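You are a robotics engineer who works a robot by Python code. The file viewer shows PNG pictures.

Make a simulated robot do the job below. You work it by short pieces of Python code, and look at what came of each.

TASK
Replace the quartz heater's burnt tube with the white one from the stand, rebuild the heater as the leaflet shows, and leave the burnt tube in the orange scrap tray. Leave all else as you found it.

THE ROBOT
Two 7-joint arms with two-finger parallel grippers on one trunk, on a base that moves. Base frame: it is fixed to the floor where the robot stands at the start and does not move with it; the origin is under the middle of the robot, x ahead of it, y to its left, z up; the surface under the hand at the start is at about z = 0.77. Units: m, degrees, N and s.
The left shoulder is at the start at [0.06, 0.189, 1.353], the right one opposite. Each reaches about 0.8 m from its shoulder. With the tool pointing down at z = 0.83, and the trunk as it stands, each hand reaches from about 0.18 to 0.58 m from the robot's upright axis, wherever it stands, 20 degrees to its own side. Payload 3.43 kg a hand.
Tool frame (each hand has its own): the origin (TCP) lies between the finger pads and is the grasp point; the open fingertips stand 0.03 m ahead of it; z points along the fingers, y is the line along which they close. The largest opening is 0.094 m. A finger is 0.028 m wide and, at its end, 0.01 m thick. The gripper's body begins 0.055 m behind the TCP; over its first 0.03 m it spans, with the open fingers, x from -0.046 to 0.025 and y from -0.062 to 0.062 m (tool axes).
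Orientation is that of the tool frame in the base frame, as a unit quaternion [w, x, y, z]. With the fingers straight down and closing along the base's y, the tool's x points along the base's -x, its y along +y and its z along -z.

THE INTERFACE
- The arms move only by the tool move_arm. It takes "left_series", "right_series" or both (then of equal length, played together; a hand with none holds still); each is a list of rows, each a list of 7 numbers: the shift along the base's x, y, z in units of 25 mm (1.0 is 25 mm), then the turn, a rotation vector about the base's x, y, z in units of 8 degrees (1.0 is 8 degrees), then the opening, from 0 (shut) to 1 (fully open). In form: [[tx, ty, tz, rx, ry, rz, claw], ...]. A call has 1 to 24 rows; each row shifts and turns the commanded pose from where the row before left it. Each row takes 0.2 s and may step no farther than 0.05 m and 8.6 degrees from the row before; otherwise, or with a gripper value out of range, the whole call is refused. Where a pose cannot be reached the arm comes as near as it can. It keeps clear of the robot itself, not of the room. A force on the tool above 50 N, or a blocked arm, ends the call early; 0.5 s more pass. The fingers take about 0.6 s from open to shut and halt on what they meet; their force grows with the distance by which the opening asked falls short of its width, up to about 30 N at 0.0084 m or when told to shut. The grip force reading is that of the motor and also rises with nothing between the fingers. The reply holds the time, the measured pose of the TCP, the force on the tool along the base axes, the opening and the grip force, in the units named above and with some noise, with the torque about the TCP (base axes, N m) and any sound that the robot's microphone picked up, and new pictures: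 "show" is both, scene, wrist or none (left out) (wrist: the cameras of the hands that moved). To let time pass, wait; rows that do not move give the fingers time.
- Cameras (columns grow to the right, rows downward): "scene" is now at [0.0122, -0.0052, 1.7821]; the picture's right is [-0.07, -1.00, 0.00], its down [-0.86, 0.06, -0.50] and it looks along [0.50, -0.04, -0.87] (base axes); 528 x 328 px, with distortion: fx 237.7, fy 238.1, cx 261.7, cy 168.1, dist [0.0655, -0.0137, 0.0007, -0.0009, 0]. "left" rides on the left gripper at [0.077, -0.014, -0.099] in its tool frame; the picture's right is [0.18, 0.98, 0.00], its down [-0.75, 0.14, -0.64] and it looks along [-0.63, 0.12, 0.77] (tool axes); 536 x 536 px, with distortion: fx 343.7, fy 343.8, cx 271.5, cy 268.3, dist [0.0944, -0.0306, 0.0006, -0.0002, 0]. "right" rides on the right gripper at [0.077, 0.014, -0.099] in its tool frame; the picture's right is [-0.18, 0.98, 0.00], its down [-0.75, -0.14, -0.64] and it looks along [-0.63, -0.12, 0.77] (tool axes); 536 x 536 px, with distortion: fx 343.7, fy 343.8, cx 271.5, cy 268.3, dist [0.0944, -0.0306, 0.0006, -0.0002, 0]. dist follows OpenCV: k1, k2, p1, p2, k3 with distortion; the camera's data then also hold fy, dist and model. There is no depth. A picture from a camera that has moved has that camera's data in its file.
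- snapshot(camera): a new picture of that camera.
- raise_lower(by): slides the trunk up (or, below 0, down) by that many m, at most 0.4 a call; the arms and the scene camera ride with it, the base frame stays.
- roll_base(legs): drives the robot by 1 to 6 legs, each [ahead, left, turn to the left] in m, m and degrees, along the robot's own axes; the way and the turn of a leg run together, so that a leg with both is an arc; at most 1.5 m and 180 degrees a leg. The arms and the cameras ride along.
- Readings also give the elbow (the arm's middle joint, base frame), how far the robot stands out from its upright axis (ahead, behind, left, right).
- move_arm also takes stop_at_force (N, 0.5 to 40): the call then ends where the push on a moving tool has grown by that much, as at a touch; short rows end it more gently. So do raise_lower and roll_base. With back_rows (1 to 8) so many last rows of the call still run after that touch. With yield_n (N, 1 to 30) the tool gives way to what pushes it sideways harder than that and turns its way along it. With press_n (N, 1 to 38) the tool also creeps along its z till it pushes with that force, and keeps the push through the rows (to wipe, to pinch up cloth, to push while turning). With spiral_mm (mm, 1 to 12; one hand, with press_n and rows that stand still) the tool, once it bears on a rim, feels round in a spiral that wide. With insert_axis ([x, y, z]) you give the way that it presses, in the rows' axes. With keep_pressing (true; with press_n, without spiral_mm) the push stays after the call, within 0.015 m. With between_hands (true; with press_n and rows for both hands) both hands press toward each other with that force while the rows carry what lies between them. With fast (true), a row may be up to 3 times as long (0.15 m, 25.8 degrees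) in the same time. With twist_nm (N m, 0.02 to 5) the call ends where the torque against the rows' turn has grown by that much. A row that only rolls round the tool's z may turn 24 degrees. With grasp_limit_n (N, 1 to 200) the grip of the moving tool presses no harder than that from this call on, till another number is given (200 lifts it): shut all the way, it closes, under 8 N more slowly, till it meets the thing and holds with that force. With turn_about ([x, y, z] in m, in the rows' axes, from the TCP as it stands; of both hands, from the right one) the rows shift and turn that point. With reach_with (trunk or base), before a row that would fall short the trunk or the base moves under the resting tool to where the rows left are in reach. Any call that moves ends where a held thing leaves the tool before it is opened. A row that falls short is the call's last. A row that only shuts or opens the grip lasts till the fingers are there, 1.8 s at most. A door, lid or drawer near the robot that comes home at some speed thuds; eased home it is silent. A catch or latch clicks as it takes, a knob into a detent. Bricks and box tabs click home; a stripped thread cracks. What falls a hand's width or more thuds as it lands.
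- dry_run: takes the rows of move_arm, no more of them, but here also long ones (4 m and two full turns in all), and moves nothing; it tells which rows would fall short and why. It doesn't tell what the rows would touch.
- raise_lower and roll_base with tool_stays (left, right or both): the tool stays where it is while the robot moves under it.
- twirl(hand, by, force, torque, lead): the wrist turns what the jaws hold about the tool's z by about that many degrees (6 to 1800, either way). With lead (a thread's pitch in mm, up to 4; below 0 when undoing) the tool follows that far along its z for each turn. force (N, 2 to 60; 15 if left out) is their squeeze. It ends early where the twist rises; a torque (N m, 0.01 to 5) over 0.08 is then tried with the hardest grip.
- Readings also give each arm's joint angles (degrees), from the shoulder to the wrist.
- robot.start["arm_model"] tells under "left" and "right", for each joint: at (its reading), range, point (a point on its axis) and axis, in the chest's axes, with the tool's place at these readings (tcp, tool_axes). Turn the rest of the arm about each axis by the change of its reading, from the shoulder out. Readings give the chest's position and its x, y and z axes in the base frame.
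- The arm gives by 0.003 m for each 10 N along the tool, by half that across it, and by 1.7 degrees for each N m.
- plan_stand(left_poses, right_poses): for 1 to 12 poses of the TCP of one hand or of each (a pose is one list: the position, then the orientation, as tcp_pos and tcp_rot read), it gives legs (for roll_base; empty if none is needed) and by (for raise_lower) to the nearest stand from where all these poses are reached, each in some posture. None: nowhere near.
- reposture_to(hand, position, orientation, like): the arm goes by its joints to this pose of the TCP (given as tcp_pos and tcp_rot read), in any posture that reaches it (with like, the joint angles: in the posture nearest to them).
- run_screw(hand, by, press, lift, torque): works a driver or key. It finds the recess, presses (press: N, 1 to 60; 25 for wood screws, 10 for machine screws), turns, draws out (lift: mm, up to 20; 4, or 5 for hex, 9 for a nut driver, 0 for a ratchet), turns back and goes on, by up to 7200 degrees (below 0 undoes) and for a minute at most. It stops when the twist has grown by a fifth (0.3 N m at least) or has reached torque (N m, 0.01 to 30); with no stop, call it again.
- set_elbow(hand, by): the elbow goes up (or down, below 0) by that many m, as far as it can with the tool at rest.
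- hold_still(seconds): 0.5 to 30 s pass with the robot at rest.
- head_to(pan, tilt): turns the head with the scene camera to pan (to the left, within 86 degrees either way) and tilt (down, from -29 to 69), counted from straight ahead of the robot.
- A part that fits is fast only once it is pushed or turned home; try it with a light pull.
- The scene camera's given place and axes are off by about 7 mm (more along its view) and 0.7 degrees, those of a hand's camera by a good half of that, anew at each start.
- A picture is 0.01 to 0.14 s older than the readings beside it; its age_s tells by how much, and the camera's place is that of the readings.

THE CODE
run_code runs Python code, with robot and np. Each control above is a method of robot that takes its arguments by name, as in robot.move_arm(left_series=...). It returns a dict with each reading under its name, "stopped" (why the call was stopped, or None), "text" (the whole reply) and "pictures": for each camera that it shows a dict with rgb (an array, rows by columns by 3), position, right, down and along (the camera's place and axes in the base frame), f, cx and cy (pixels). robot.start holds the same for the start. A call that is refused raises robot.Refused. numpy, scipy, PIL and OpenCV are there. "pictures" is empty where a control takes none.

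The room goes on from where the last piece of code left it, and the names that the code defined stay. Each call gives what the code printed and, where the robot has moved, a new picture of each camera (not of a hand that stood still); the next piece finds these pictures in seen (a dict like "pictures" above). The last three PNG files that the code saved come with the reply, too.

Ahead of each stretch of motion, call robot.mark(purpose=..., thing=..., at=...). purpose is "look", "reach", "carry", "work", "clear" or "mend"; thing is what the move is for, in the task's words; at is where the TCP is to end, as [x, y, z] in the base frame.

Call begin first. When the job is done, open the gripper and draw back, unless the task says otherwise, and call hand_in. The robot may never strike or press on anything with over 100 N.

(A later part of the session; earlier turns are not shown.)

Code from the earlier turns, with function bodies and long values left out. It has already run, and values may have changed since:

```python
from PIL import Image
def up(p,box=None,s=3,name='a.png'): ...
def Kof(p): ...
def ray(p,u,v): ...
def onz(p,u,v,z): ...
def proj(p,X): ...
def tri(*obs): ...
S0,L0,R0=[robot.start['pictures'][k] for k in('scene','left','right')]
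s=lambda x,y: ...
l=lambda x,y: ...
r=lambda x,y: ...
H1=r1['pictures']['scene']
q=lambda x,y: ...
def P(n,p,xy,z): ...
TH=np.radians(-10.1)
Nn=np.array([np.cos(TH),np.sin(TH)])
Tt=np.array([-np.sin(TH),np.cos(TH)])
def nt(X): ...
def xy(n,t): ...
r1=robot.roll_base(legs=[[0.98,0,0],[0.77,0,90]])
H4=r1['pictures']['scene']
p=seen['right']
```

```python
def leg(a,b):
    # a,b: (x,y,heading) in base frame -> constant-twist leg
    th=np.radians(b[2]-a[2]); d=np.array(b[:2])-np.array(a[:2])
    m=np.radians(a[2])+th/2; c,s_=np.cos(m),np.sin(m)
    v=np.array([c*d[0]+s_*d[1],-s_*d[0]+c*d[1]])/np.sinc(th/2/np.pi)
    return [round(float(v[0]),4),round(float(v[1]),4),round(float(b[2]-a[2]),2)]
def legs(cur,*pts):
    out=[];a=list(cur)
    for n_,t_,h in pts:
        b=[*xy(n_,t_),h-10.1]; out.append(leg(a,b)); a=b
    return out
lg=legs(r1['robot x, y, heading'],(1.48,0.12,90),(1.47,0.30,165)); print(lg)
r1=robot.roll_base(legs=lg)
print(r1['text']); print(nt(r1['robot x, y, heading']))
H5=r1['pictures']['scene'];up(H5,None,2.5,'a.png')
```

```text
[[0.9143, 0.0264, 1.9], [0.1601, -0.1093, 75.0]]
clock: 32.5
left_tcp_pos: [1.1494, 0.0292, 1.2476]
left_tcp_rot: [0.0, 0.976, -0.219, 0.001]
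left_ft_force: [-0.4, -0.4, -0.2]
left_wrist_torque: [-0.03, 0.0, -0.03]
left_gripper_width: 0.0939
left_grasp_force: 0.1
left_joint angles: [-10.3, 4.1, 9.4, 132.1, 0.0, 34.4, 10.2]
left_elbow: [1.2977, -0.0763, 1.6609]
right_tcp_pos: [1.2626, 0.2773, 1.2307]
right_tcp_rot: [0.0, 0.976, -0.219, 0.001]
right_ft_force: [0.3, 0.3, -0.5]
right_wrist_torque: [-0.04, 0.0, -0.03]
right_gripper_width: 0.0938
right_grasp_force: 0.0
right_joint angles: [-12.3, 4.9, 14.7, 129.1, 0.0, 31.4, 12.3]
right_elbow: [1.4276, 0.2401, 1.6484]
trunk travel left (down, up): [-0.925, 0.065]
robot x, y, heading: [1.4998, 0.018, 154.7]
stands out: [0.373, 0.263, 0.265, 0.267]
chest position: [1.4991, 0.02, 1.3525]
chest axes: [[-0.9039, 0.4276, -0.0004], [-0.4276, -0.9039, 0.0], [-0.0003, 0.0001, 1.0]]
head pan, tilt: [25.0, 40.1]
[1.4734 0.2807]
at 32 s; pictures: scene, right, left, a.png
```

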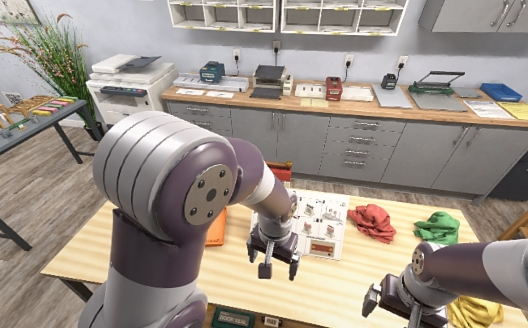

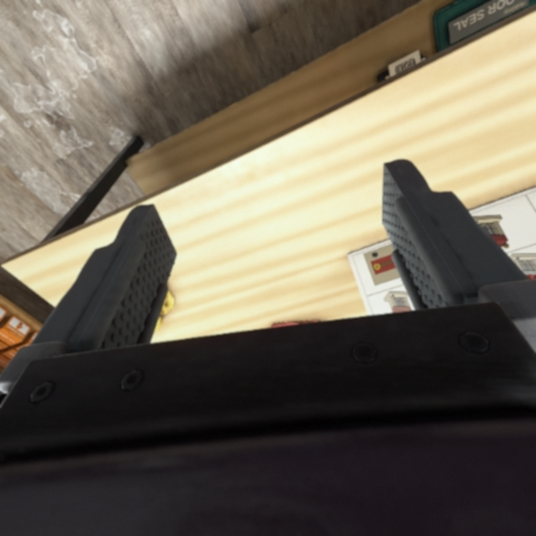

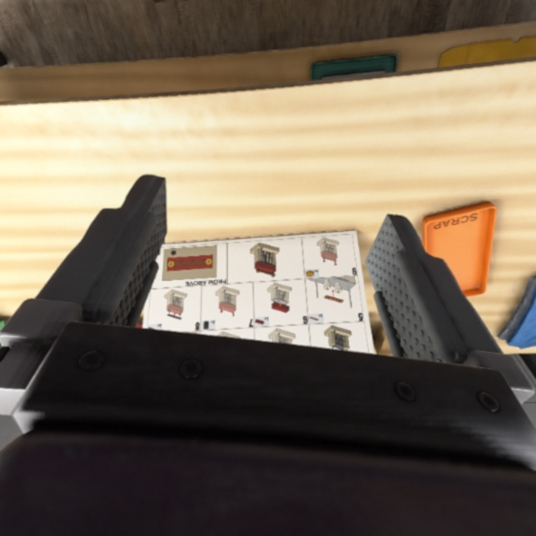

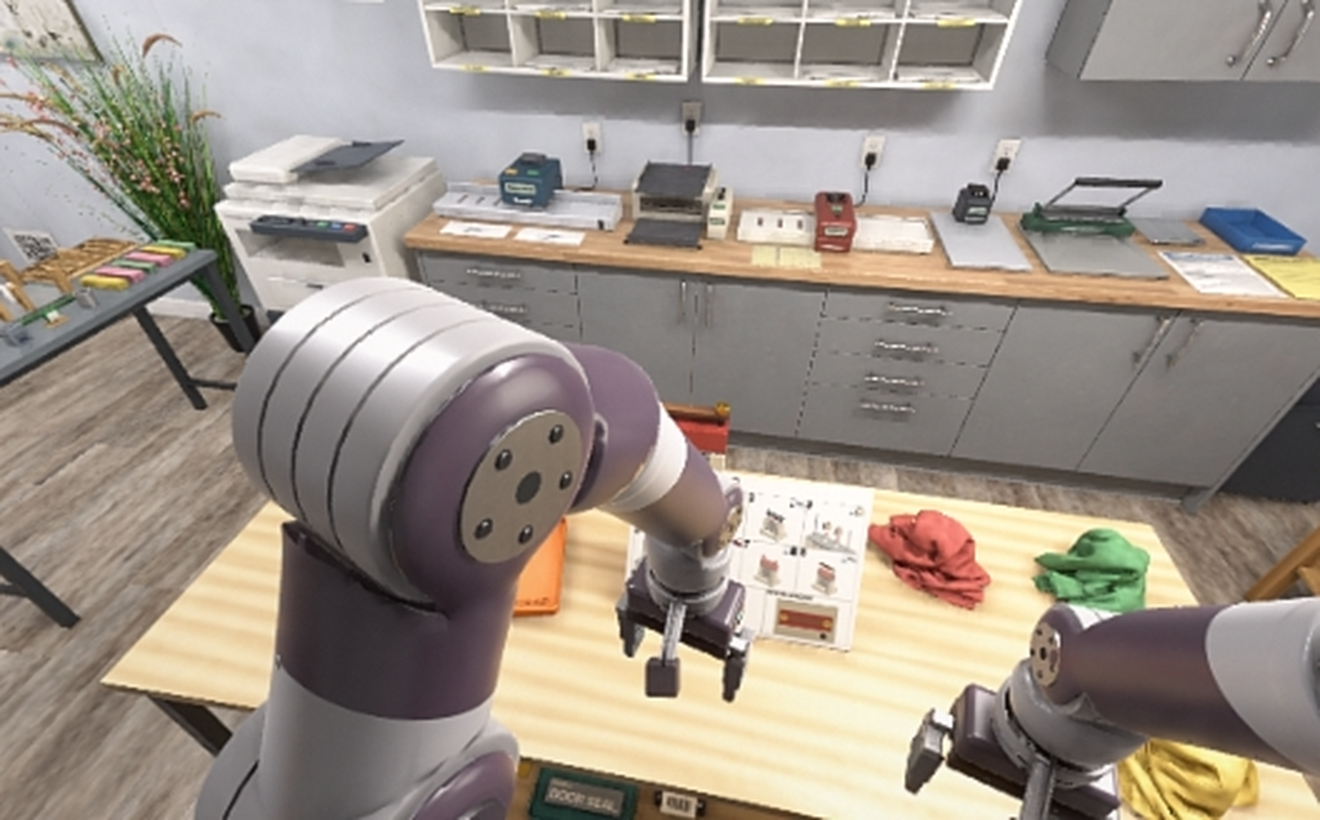

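```python
L5=seen['left'];R5=seen['right']
im=Image.fromarray(L5['rgb']).crop((135,215,390,365)).rotate(180).resize((255*5,150*5),Image.LANCZOS);im.save('a.png')
up(H5,(240,150,360,270),8,'b.png')
X,e=tri((R5,348,253),(H5,*q(850,651)));print(X,e,nt(X))
for uv in [(357,231),(165,244)]: X=onz(L5,*uv,.775);print(X,nt(X))
print(nt(onz(H5,*q(850,651),.775)))
X,e=tri((H5,*q(873,487)),(H1,*q(470,707)));print(X,e,nt(X))
X,e=tri((S0,*s(628,178)),(H1,*q(674,729)));print(X,e,nt(X))
for z in (.9,.95,1.0,1.05): print(z,nt(onz(H5,*q(873,487),z)),nt(onz(S0,*s(628,178),z)))
```

```text
[0.8833 0.3586 0.7649] [0.0014, 0.0014] [0.8067 0.5079]
[ 0.8125 -0.0576  0.775 ] [0.81   0.0857]
[0.8796 0.3233 0.775 ] [0.8093 0.4725]
[0.8117 0.5066]
[0.7298 0.3399 1.0261] [0.0461, 0.0461] [0.6589 0.4626]
[ 0.5671 -0.0219  1.1593] [0.0013, 0.0013] [0.5622 0.0779]
0.9 [0.5073 0.5525] [0.7902 0.1133]
0.95 [0.5585 0.5359] [0.7462 0.1067]
1.0 [0.6097 0.5194] [0.7021 0.1001]
1.05 [0.6609 0.5029] [0.6581 0.0935]
at 32 s; pictures: a.png, b.png
```

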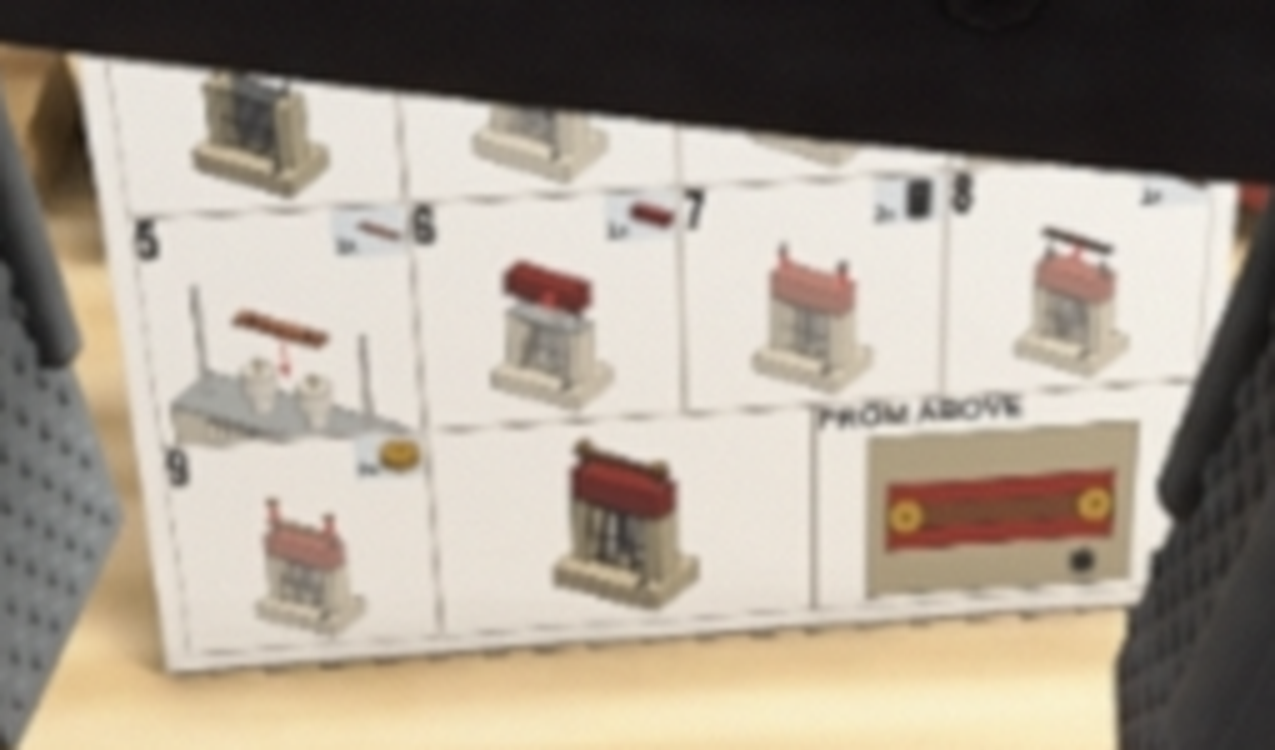

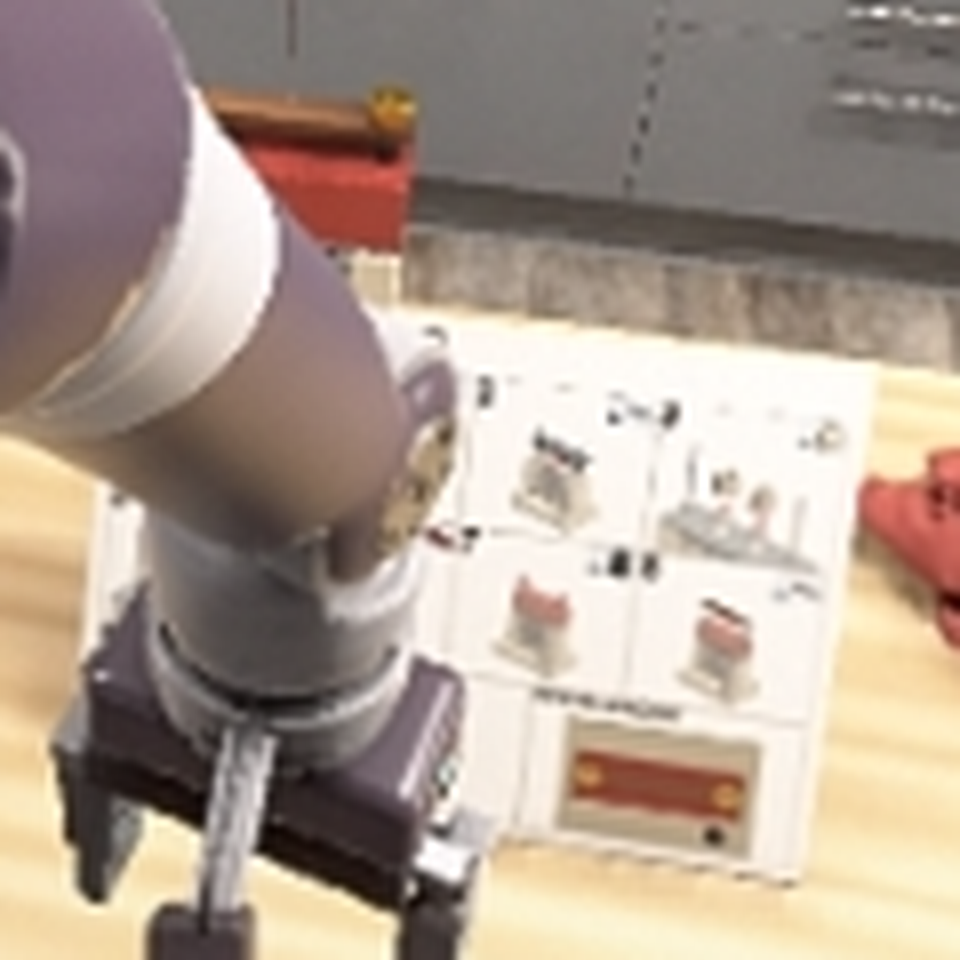

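```python
from scipy.spatial.transform import Rotation as Ro, Slerp
from scipy.interpolate import PchipInterpolator
ST=dict(r1)
def upd(r):
    global ST
    for k,v in r.items():
        if k not in('pictures',): ST[k]=v
    return r
def pos(h): return np.array(ST[h+'_tcp_pos'],float)
def rot(h):
    w,x,y,z=ST[h+'_tcp_rot']; return Ro.from_quat([x,y,z,w])
def wq(R): x,y,z,w=R.as_quat(); return [float(w),float(x),float(y),float(z)]
def camtool(h,p):
    R=rot(h).as_matrix(); C=np.stack([p['right'],p['down'],p['along']],1)
    return R.T@C, R.T@(p['position']-pos(h))
CT={'left':camtool('left',L5),'right':camtool('right',R5)}
print(CT)
def tool_from_cam(h,cp,along,right):
    a=np.array(along,float);a/=np.linalg.norm(a);rr=np.array(right,float);rr-=a*(rr@a);rr/=np.linalg.norm(rr)
    C=np.stack([rr,np.cross(a,rr),a],1); R=Ro.from_matrix(C@CT[h][0].T)
    return np.array(cp)-R.apply(CT[h][1]),R
def V(n,t,z): return np.array([*xy(n,t),z])
def NT(X): return np.array([*nt(X),X[2]])
CLAW={'left':1.0,'right':1.0}
def plan(h,wps,v=0.04,w=7.5,nmin=2,p0=None,R0=None,n=None,ease=True):
    # wps: list of (pos, Rot or None, claw or None); rows along the polyline, eased at both ends
    P_=[pos(h) if p0 is None else np.array(p0)];R_=[rot(h) if R0 is None else R0];C_=[CLAW[h]]
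    for wp in wps:
        wp=list(wp)+[None]*(3-len(wp))
        P_.append(np.array(wp[0],float) if wp[0] is not None else P_[-1]);R_.append(wp[1] if wp[1] is not None else R_[-1]);C_.append(wp[2] if wp[2] is not None else C_[-1])
    cost=[max(np.linalg.norm(P_[i+1]-P_[i])/v,np.degrees((R_[i+1]*R_[i].inv()).magnitude())/w,1e-3) for i in range(len(P_)-1)]
    S=np.r_[0,np.cumsum(cost)]
    N=n or max(nmin,int(np.ceil(S[-1]+(1.0 if ease else 0))))
    wgt=np.ones(N)
    if ease and N>2: wgt[0]=wgt[-1]=0.5
    ss=np.r_[0,np.cumsum(wgt)]/wgt.sum()*S[-1]; ss[-1]=S[-1]
    PP=np.stack([np.interp(ss,S,np.array(P_)[:,k]) for k in range(3)],1); RR=Slerp(S,Ro.concatenate(R_))(np.clip(ss,0,S[-1])); CC=np.interp(ss,S,C_)
    return [[*((PP[i+1]-PP[i])/0.025).tolist(),*(np.degrees((RR[i+1]*RR[i].inv()).as_rotvec())/8).tolist(),float(CC[i+1])] for i in range(N)]
def brief(r,hs=('left','right')):
    if r.get('stopped'): print('STOPPED',r['stopped'])
    for h in hs:
        print(h,'nt',NT(np.array(r[h+'_tcp_pos'])),'F',r[h+'_ft_force'],'T',r[h+'_wrist_torque'],'w',r[h+'_gripper_width'],'g',r[h+'_grasp_force'],'J',r[h+'_joint angles'])
    known=('stopped','text','clock','pictures','trunk travel left (down, up)','robot x, y, heading','stands out','chest position','chest axes','head pan, tilt')
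    for k in r:
        if k not in known and not(k.startswith(('left_','right_')) and k.split('_',1)[1] in('tcp_pos','tcp_rot','ft_force','wrist_torque','gripper_width','grasp_force','joint angles','elbow')): print(' *',k,':',r[k])
def rows_go(h,rows,show='wrist',quiet=False,**kw):
    for i in range(0,len(rows),24):
        last=i+24>=len(rows)
        r=upd(robot.move_arm(**{h+'_series':rows[i:i+24]},show=show if last else 'none',**kw))
        if r['stopped']: break
    CLAW[h]=rows[-1][6]
    if not quiet: brief(r,(h,))
    return r
def go(h,wps,v=0.04,w=7.5,show='wrist',nmin=2,n=None,**kw): return rows_go(h,plan(h,wps,v,w,nmin,n=n),show,**kw)
def leafpose(n_,t_,z_,dn):
    a=np.radians(dn); return tool_from_cam('left',V(n_,t_,z_),V(-np.cos(a),0,-np.sin(a)),V(0,-1,0))
for dn in (22,10,-3):
    p_,R_=leafpose(0.99,0.296,1.08,dn);print(NT(p_),R_.as_matrix()[:,2])
    print(robot.dry_run(left_series=plan('left',[(p_,R_)]))['text'])
```

```text
{'left': (array([[ 0.1838, -0.7533, -0.6315],
       [ 0.9829,  0.1407,  0.1181],
       [-0.0001, -0.6424,  0.7663]]), array([ 0.077 , -0.014 , -0.0997])), 'right': (array([[-0.1847, -0.7523, -0.6324],
       [ 0.9828, -0.1415, -0.1187],
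       [-0.0001, -0.6433,  0.7655]]), array([ 0.0781,  0.0145, -0.0997]))}
[0.8741 0.2964 1.0287] [-0.4626  0.0825 -0.8827]
every row is in reach
[0.8659 0.2964 1.054 ] [-0.6332  0.1129 -0.7657]
every row is in reach
[0.8632 0.2964 1.0825] [-0.7865  0.1402 -0.6014]
every row is in reach
at 32 s; pictures: scene
```

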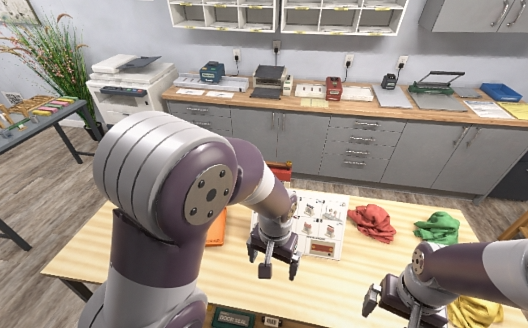

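```python
LP=[]
robot.mark(purpose='look',thing='leaflet',at=leafpose(0.99,0.296,1.08,-3)[0].tolist())
for i,dn in enumerate((22,10,-3)):
    r_=go('left',[leafpose(0.99,0.296,1.08,dn)])
    LP.append(r_['pictures']['left'])
    Image.fromarray(LP[-1]['rgb']).crop((0,0,536,340)).rotate(180).resize((536*3,340*3),Image.LANCZOS).save('abc'[i]+'.png')
```

```text
left nt [0.874  0.2949 1.0303] F [-0.5, 0.0, 0.5] T [-0.01, -0.01, 0.04] w 0.0939 g 0.0 J [-9.1, 41.2, 53.2, 54.2, -64.4, 12.2, 75.2]
 * left joints allow a turn about the tool's z of : [300.0, -140.0]
left nt [0.8676 0.2976 1.0551] F [0.1, -0.9, -0.3] T [0.03, -0.01, 0.04] w 0.0939 g 0.0 J [-11.1, 28.4, 82.8, 30.0, -83.4, 16.8, 93.2]
 * left joints allow a turn about the tool's z of : [320.0, -100.0]
left nt [0.8646 0.2955 1.0824] F [0.6, -0.8, 0.5] T [0.0, 0.01, 0.02] w 0.0939 g 0.1 J [-12.9, 23.1, 95.6, 23.0, -115.8, 25.0, 125.1]
 * left joints allow a turn about the tool's z of : [330.0, -40.0]
at 38 s; pictures: scene, left, a.png, b.png, c.png
```

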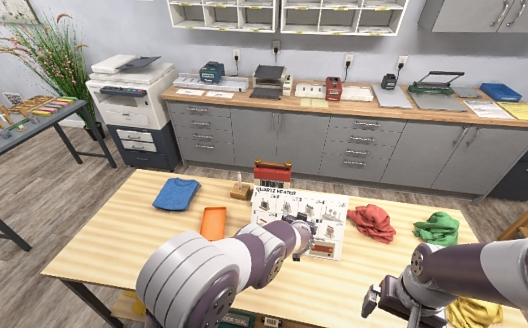

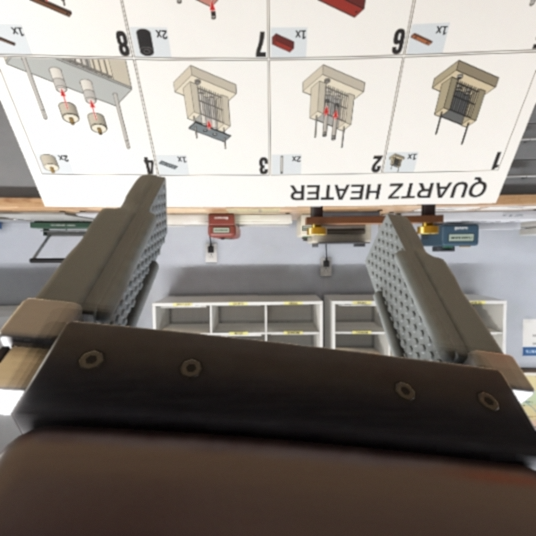

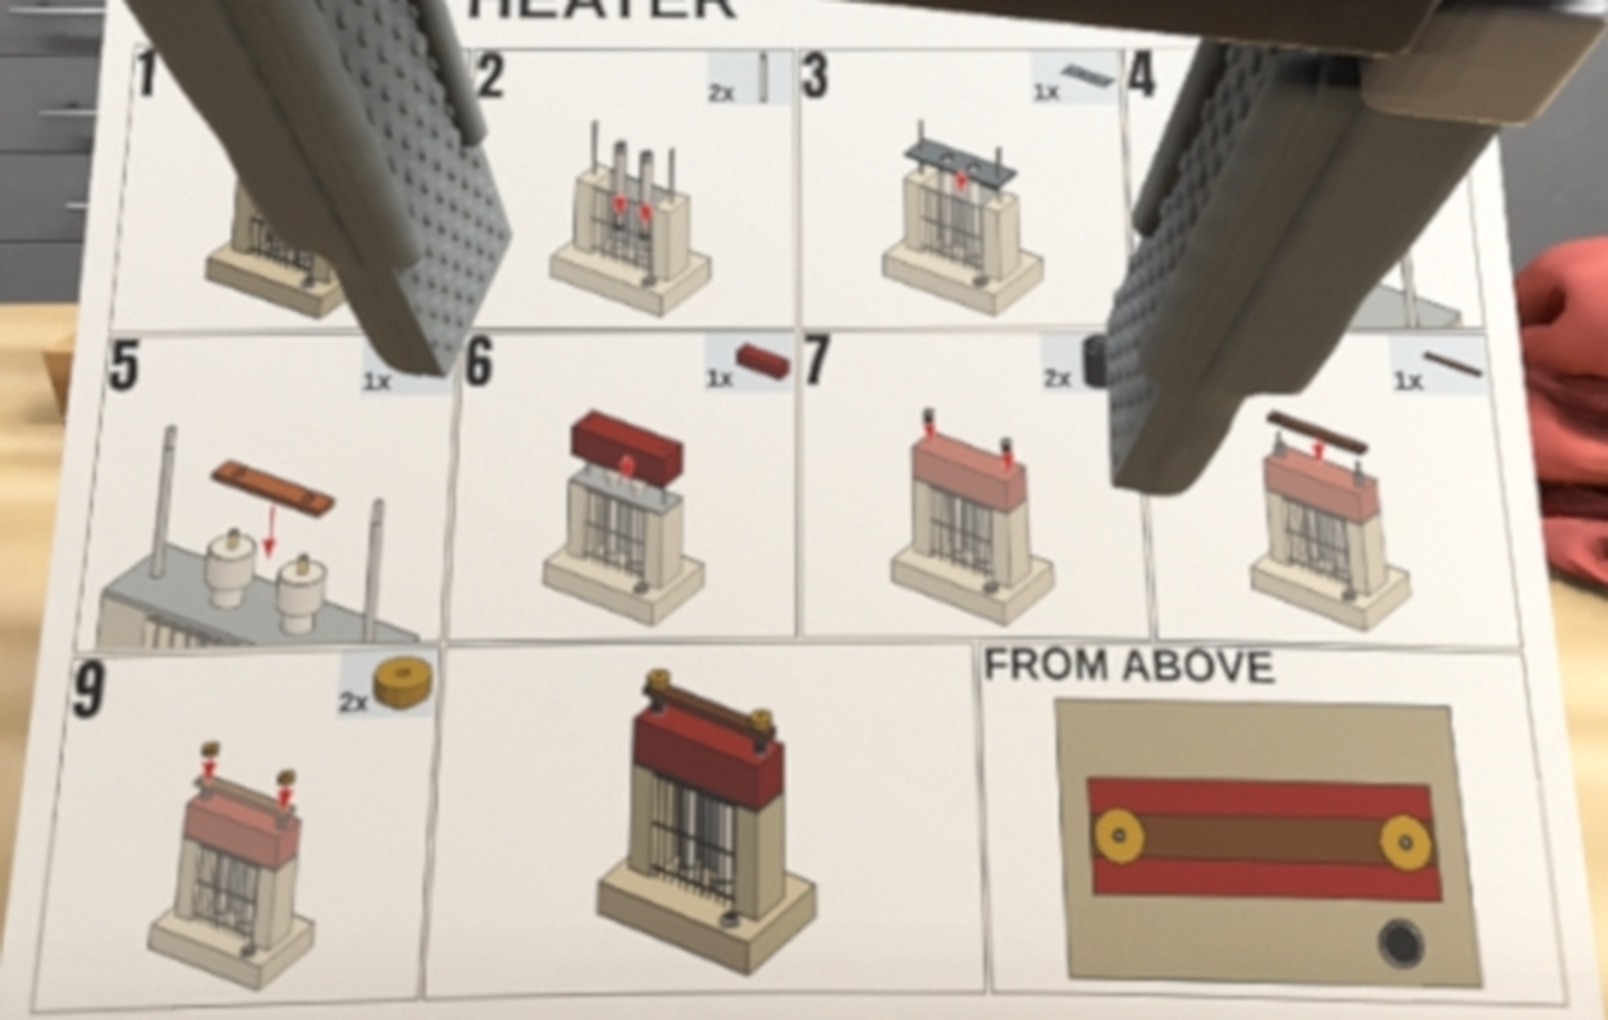

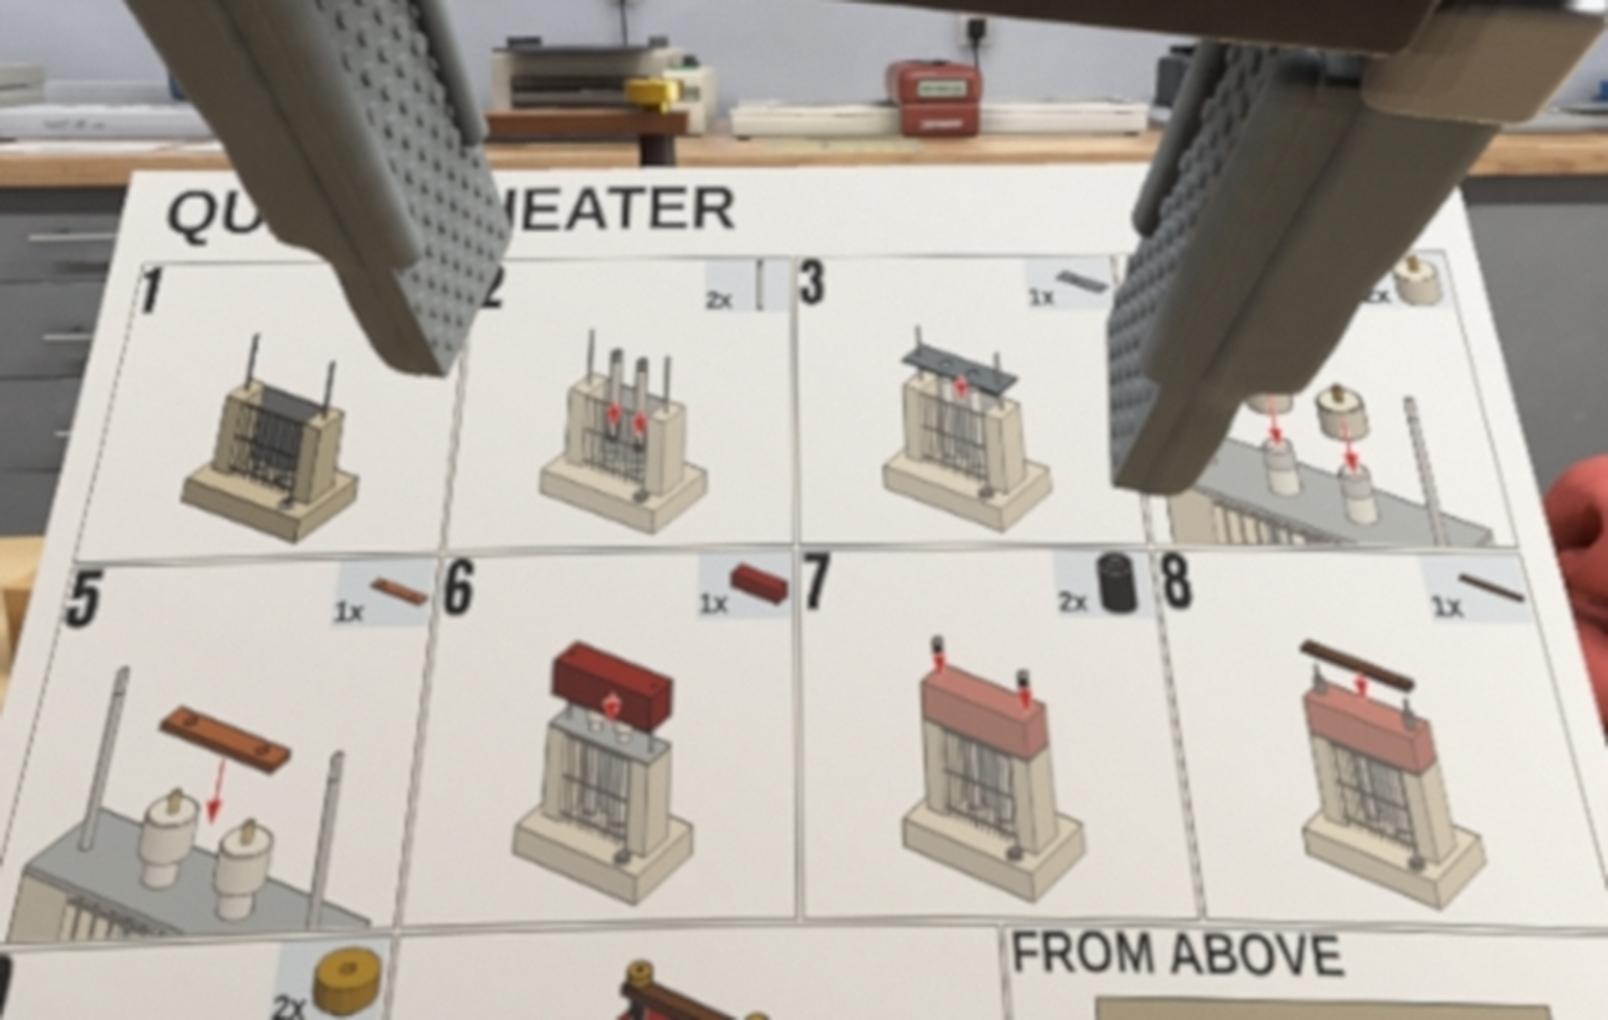

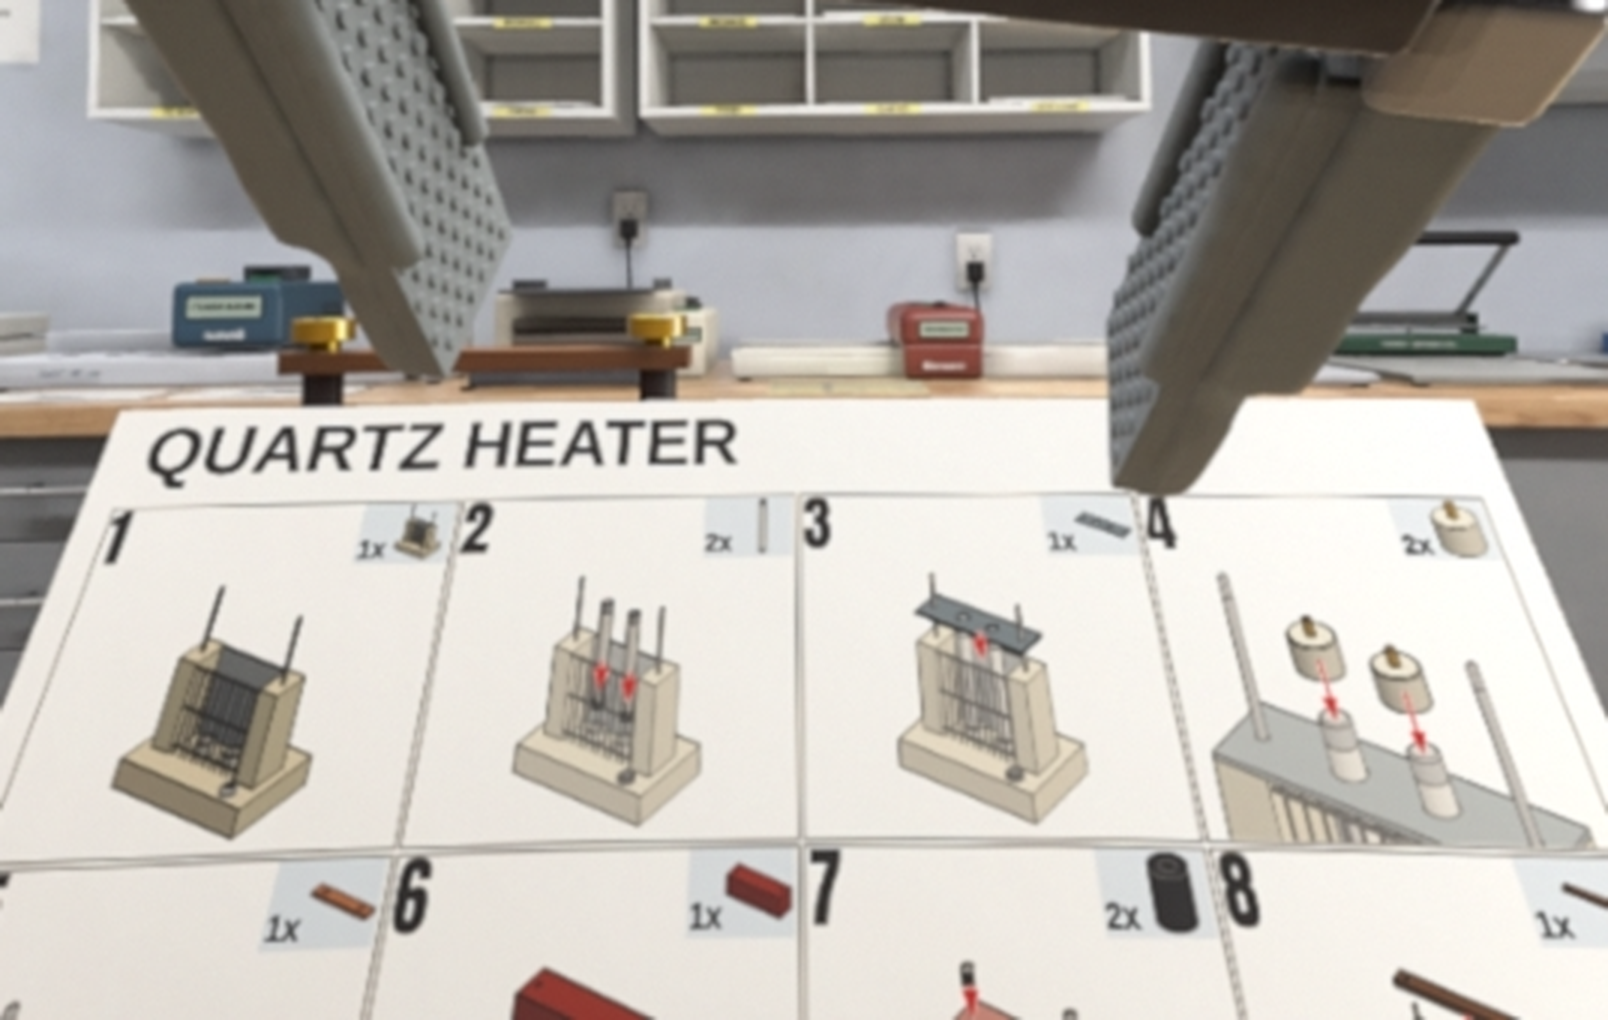

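```python
def snap(c,n=1):
    ps=[robot.snapshot(camera=c)['pictures'][c] for _ in range(n)]
    p=dict(ps[-1]); p['rgb']=np.mean([x['rgb'].astype(float) for x in ps],0).round().astype(np.uint8)
    for k in('position','right','down','along'): p[k]=np.mean([x[k] for x in ps],0)
    return p
H6=snap('scene',4);L6=snap('left',4)
up(H6,(220,145,320,215),12,'a.png')
Image.fromarray(L6['rgb']).crop((0,50,410,180)).rotate(180).resize((410*4,130*4),Image.LANCZOS).save('b.png')
Image.fromarray(L6['rgb']).crop((290,195,460,245)).rotate(180).resize((170*9,50*9),Image.LANCZOS).save('c.png')
```

```text
at 38 s; pictures: a.png, b.png, c.png
```

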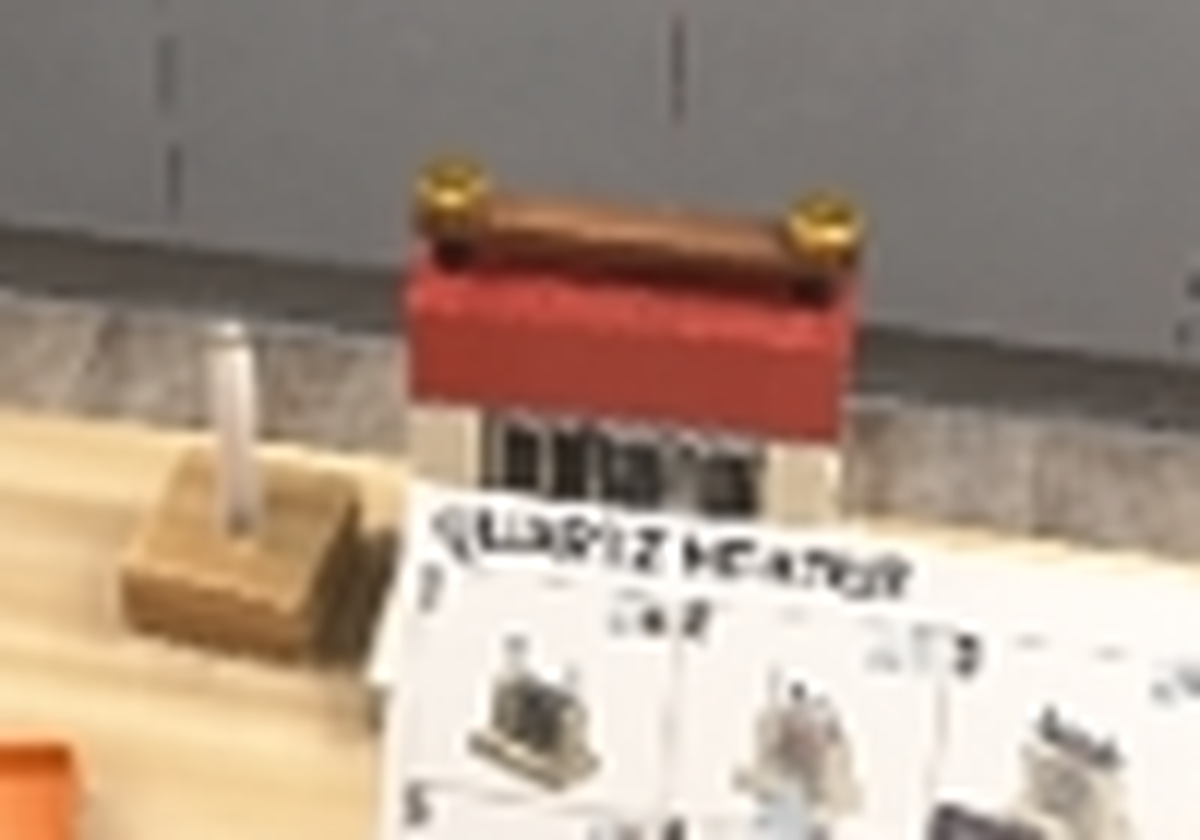

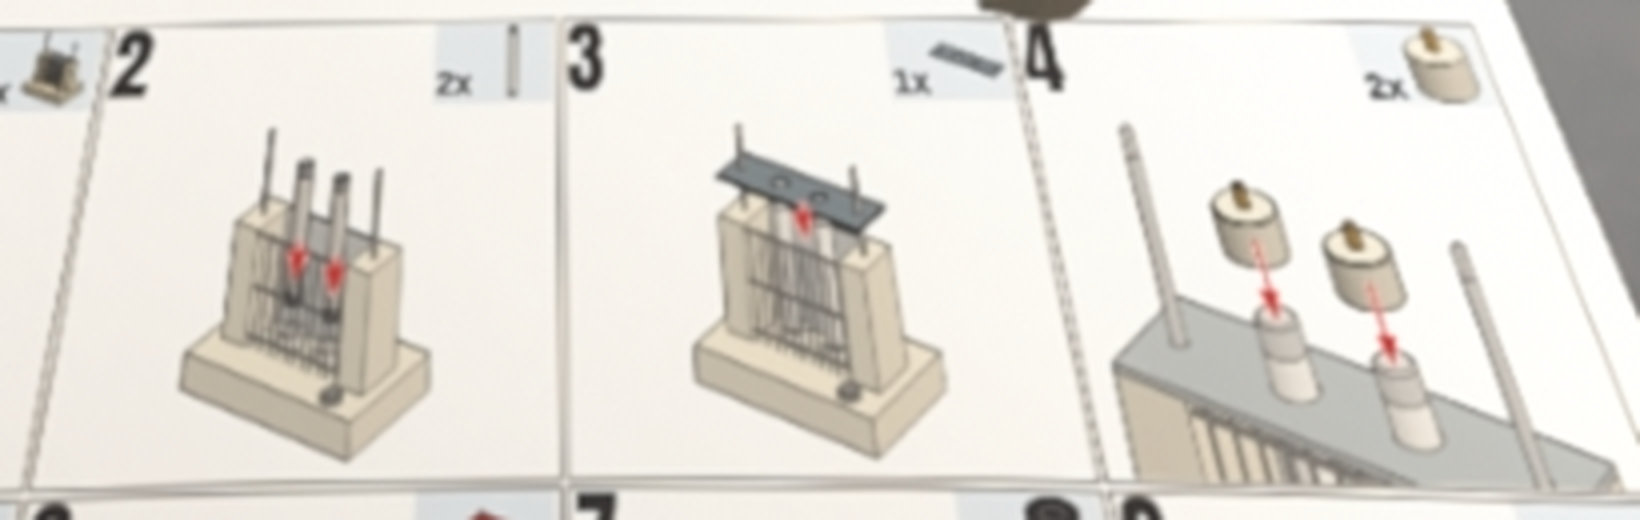

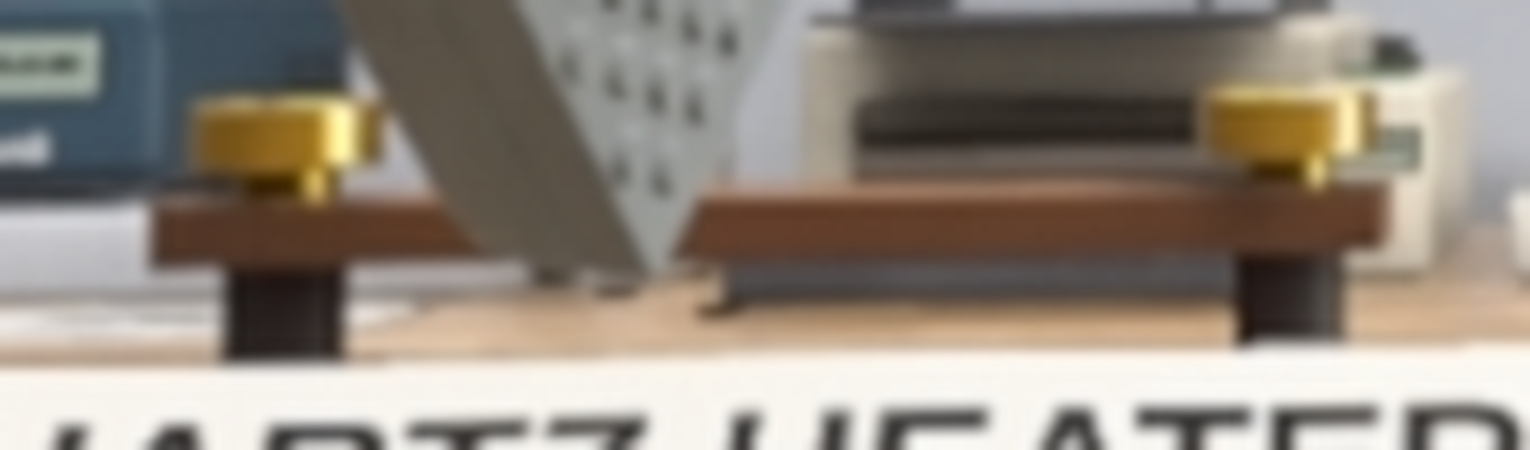

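```python
c_=lambda x,y:(460-x/9-.5,245-y/9-.5)
print('nutR top',[NT(tri((L6,*c_(285,98)),(S0,*s(614,355)))[0])],tri((L6,*c_(285,98)),(S0,*s(614,355)))[1])
print('nutL top',[NT(tri((L6,*c_(1288,90)),(L0,*l(725,887)))[0])],tri((L6,*c_(1288,90)),(L0,*l(725,887)))[1])
def down(yaw=0):  # tool straight down, yaw about z counted from the bench normal
    return Ro.from_euler('z',yaw-10.1,degrees=True)*Ro.from_matrix(np.diag([-1.,1,-1]))
bx,by,bh=ST['robot x, y, heading']
pt=np.array([bx,by,0])+Ro.from_euler('z',bh,degrees=True).apply([0.3215,0.16,1.2486])
robot.mark(purpose='clear',thing='leaflet',at=pt.tolist())
r_=go('left',[(pt,down(bh+10.1))],show='none')
lg=legs(ST['robot x, y, heading'],(1.48,0.12,90),(1.48,-0.775,90),(1.0,-1.255,0));print(lg)
robot.mark(purpose='reach',thing='quartz heater',at=V(0.37,0.3,1.25).tolist())
r1=upd(robot.roll_base(legs=lg)); print(r1['text']); print(nt(r1['robot x, y, heading']))
```

```text
nutR top [array([0.5098, 0.0836, 1.0573])] [0.001, 0.001]
nutL top [array([0.4951, 0.2346, 1.0574])] [0.0026, 0.0026]
left nt [1.1184 0.209  1.2485] F [-0.2, -0.5, -0.5] T [-0.02, 0.0, 0.01] w 0.0939 g 0.0 J [-5.4, 1.3, 16.7, 128.8, 0.2, 33.2, 5.3]
 * left joints allow a turn about the tool's z of : [170.0, -160.0]
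[[-0.1415, 0.0993, -74.8], [-0.895, 0.0, 0.0], [-0.754, 0.0, -90.0]]
clock: 53.1
left_tcp_pos: [1.1485, -1.3041, 1.2513]
left_tcp_rot: [0.001, 0.085, 0.996, -0.001]
left_ft_force: [-0.4, 0.3, -0.3]
left_wrist_torque: [-0.02, -0.04, -0.04]
left_gripper_width: 0.0939
left_grasp_force: 0.0
left_joint angles: [-5.4, 1.2, 16.7, 128.8, 0.1, 33.3, 5.4]
left_elbow: [0.9843, -1.2568, 1.6633]
right_tcp_pos: [1.0997, -1.5947, 1.2311]
right_tcp_rot: [0.001, 0.087, 0.996, 0.001]
right_ft_force: [-0.6, 0.0, -0.5]
right_wrist_torque: [-0.01, 0.02, 0.02]
right_gripper_width: 0.0938
right_grasp_force: 0.0
right_joint angles: [-12.3, -0.5, 26.5, 122.7, 0.0, 31.4, 12.2]
right_elbow: [0.9332, -1.6025, 1.6487]
trunk travel left (down, up): [-0.935, 0.055]
robot x, y, heading: [0.8034, -1.4122, -10.0]
stands out: [0.37, 0.263, 0.262, 0.267]
chest position: [0.8045, -1.4094, 1.3609]
chest axes: [[0.9851, -0.1718, 0.0017], [0.1718, 0.9851, 0.0001], [-0.0017, 0.0002, 1.0]]
head pan, tilt: [25.0, 40.1]
cut short: leg 3
[ 1.0386 -1.2494]
at 53 s; pictures: scene, right, left
```

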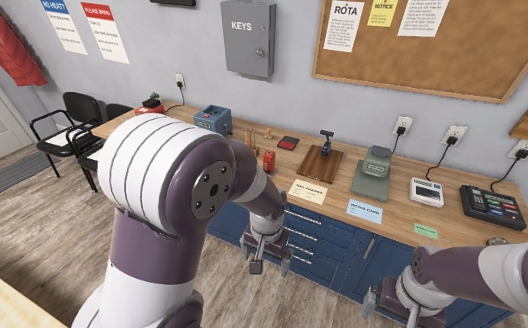

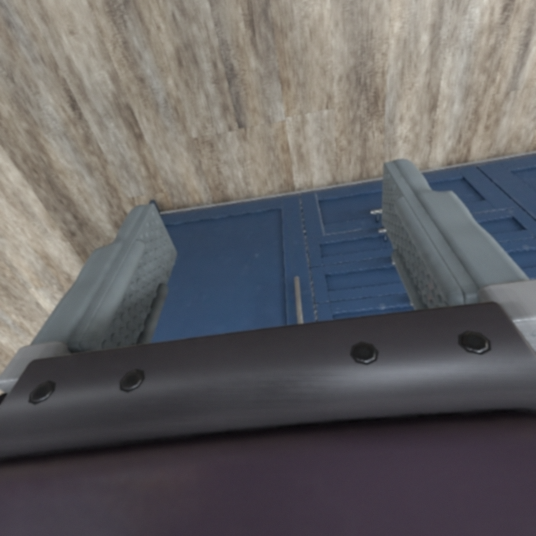

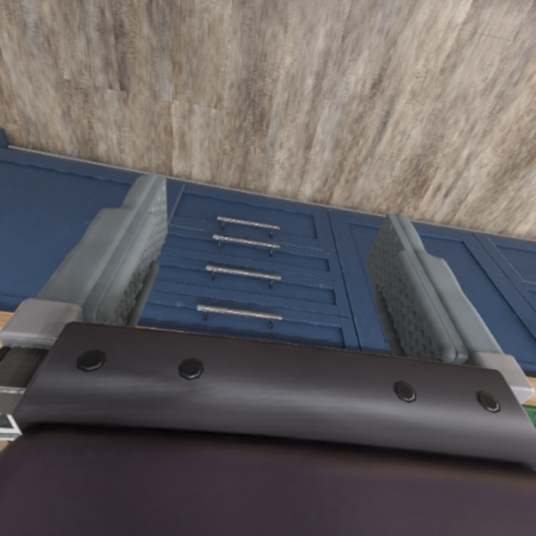

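```python
print(r1['stopped'])
lg=legs(ST['robot x, y, heading'],(0.22,-1.25,0),(0.0,-0.98,0),(0.0,-0.1,0),(0.035,0.13,0));print(lg)
upd(robot.head_to(pan=0,tilt=60))
r1=upd(robot.roll_base(legs=lg)); print(r1['text']); print(nt(r1['robot x, y, heading']))
S7=snap('scene',3);L7=snap('left',3);R7=snap('right',3)
up(S7,(140,70,390,250),5,'a.png')
```

```text
None
[[-0.8186, 0.0001, -0.1], [-0.22, 0.27, 0.0], [0.0, 0.88, 0.0], [0.035, 0.23, 0.0]]
clock: 66.9
left_tcp_pos: [0.4033, 0.2254, 1.2483]
left_tcp_rot: [-0.001, 0.088, 0.996, -0.001]
left_ft_force: [-0.5, 0.3, 1.1]
left_wrist_torque: [-0.01, 0.0, 0.01]
left_gripper_width: 0.0939
left_grasp_force: 0.1
left_joint angles: [-5.4, 1.3, 16.7, 128.8, 0.2, 33.3, 5.2]
left_elbow: [0.2309, 0.269, 1.6622]
right_tcp_pos: [0.353, -0.0655, 1.2313]
right_tcp_rot: [0.0, 0.088, 0.996, -0.001]
right_ft_force: [1.0, 0.3, 0.6]
right_wrist_torque: [-0.02, 0.0, 0.05]
right_gripper_width: 0.0938
right_grasp_force: 0.0
right_joint angles: [-12.3, -0.5, 26.5, 122.6, 0.0, 31.4, 12.3]
right_elbow: [0.1803, -0.0757, 1.647]
trunk travel left (down, up): [-0.935, 0.055]
robot x, y, heading: [0.0573, 0.12, -10.3]
stands out: [0.374, 0.242, 0.262, 0.265]
chest position: [0.0593, 0.1196, 1.3613]
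chest axes: [[0.9845, -0.1755, -0.0011], [0.1755, 0.9845, -0.0018], [0.0014, 0.0016, 1.0]]
head pan, tilt: [0.0, 60.1]
[0.0354 0.1282]
at 67 s; pictures: scene, right, left, a.png
```

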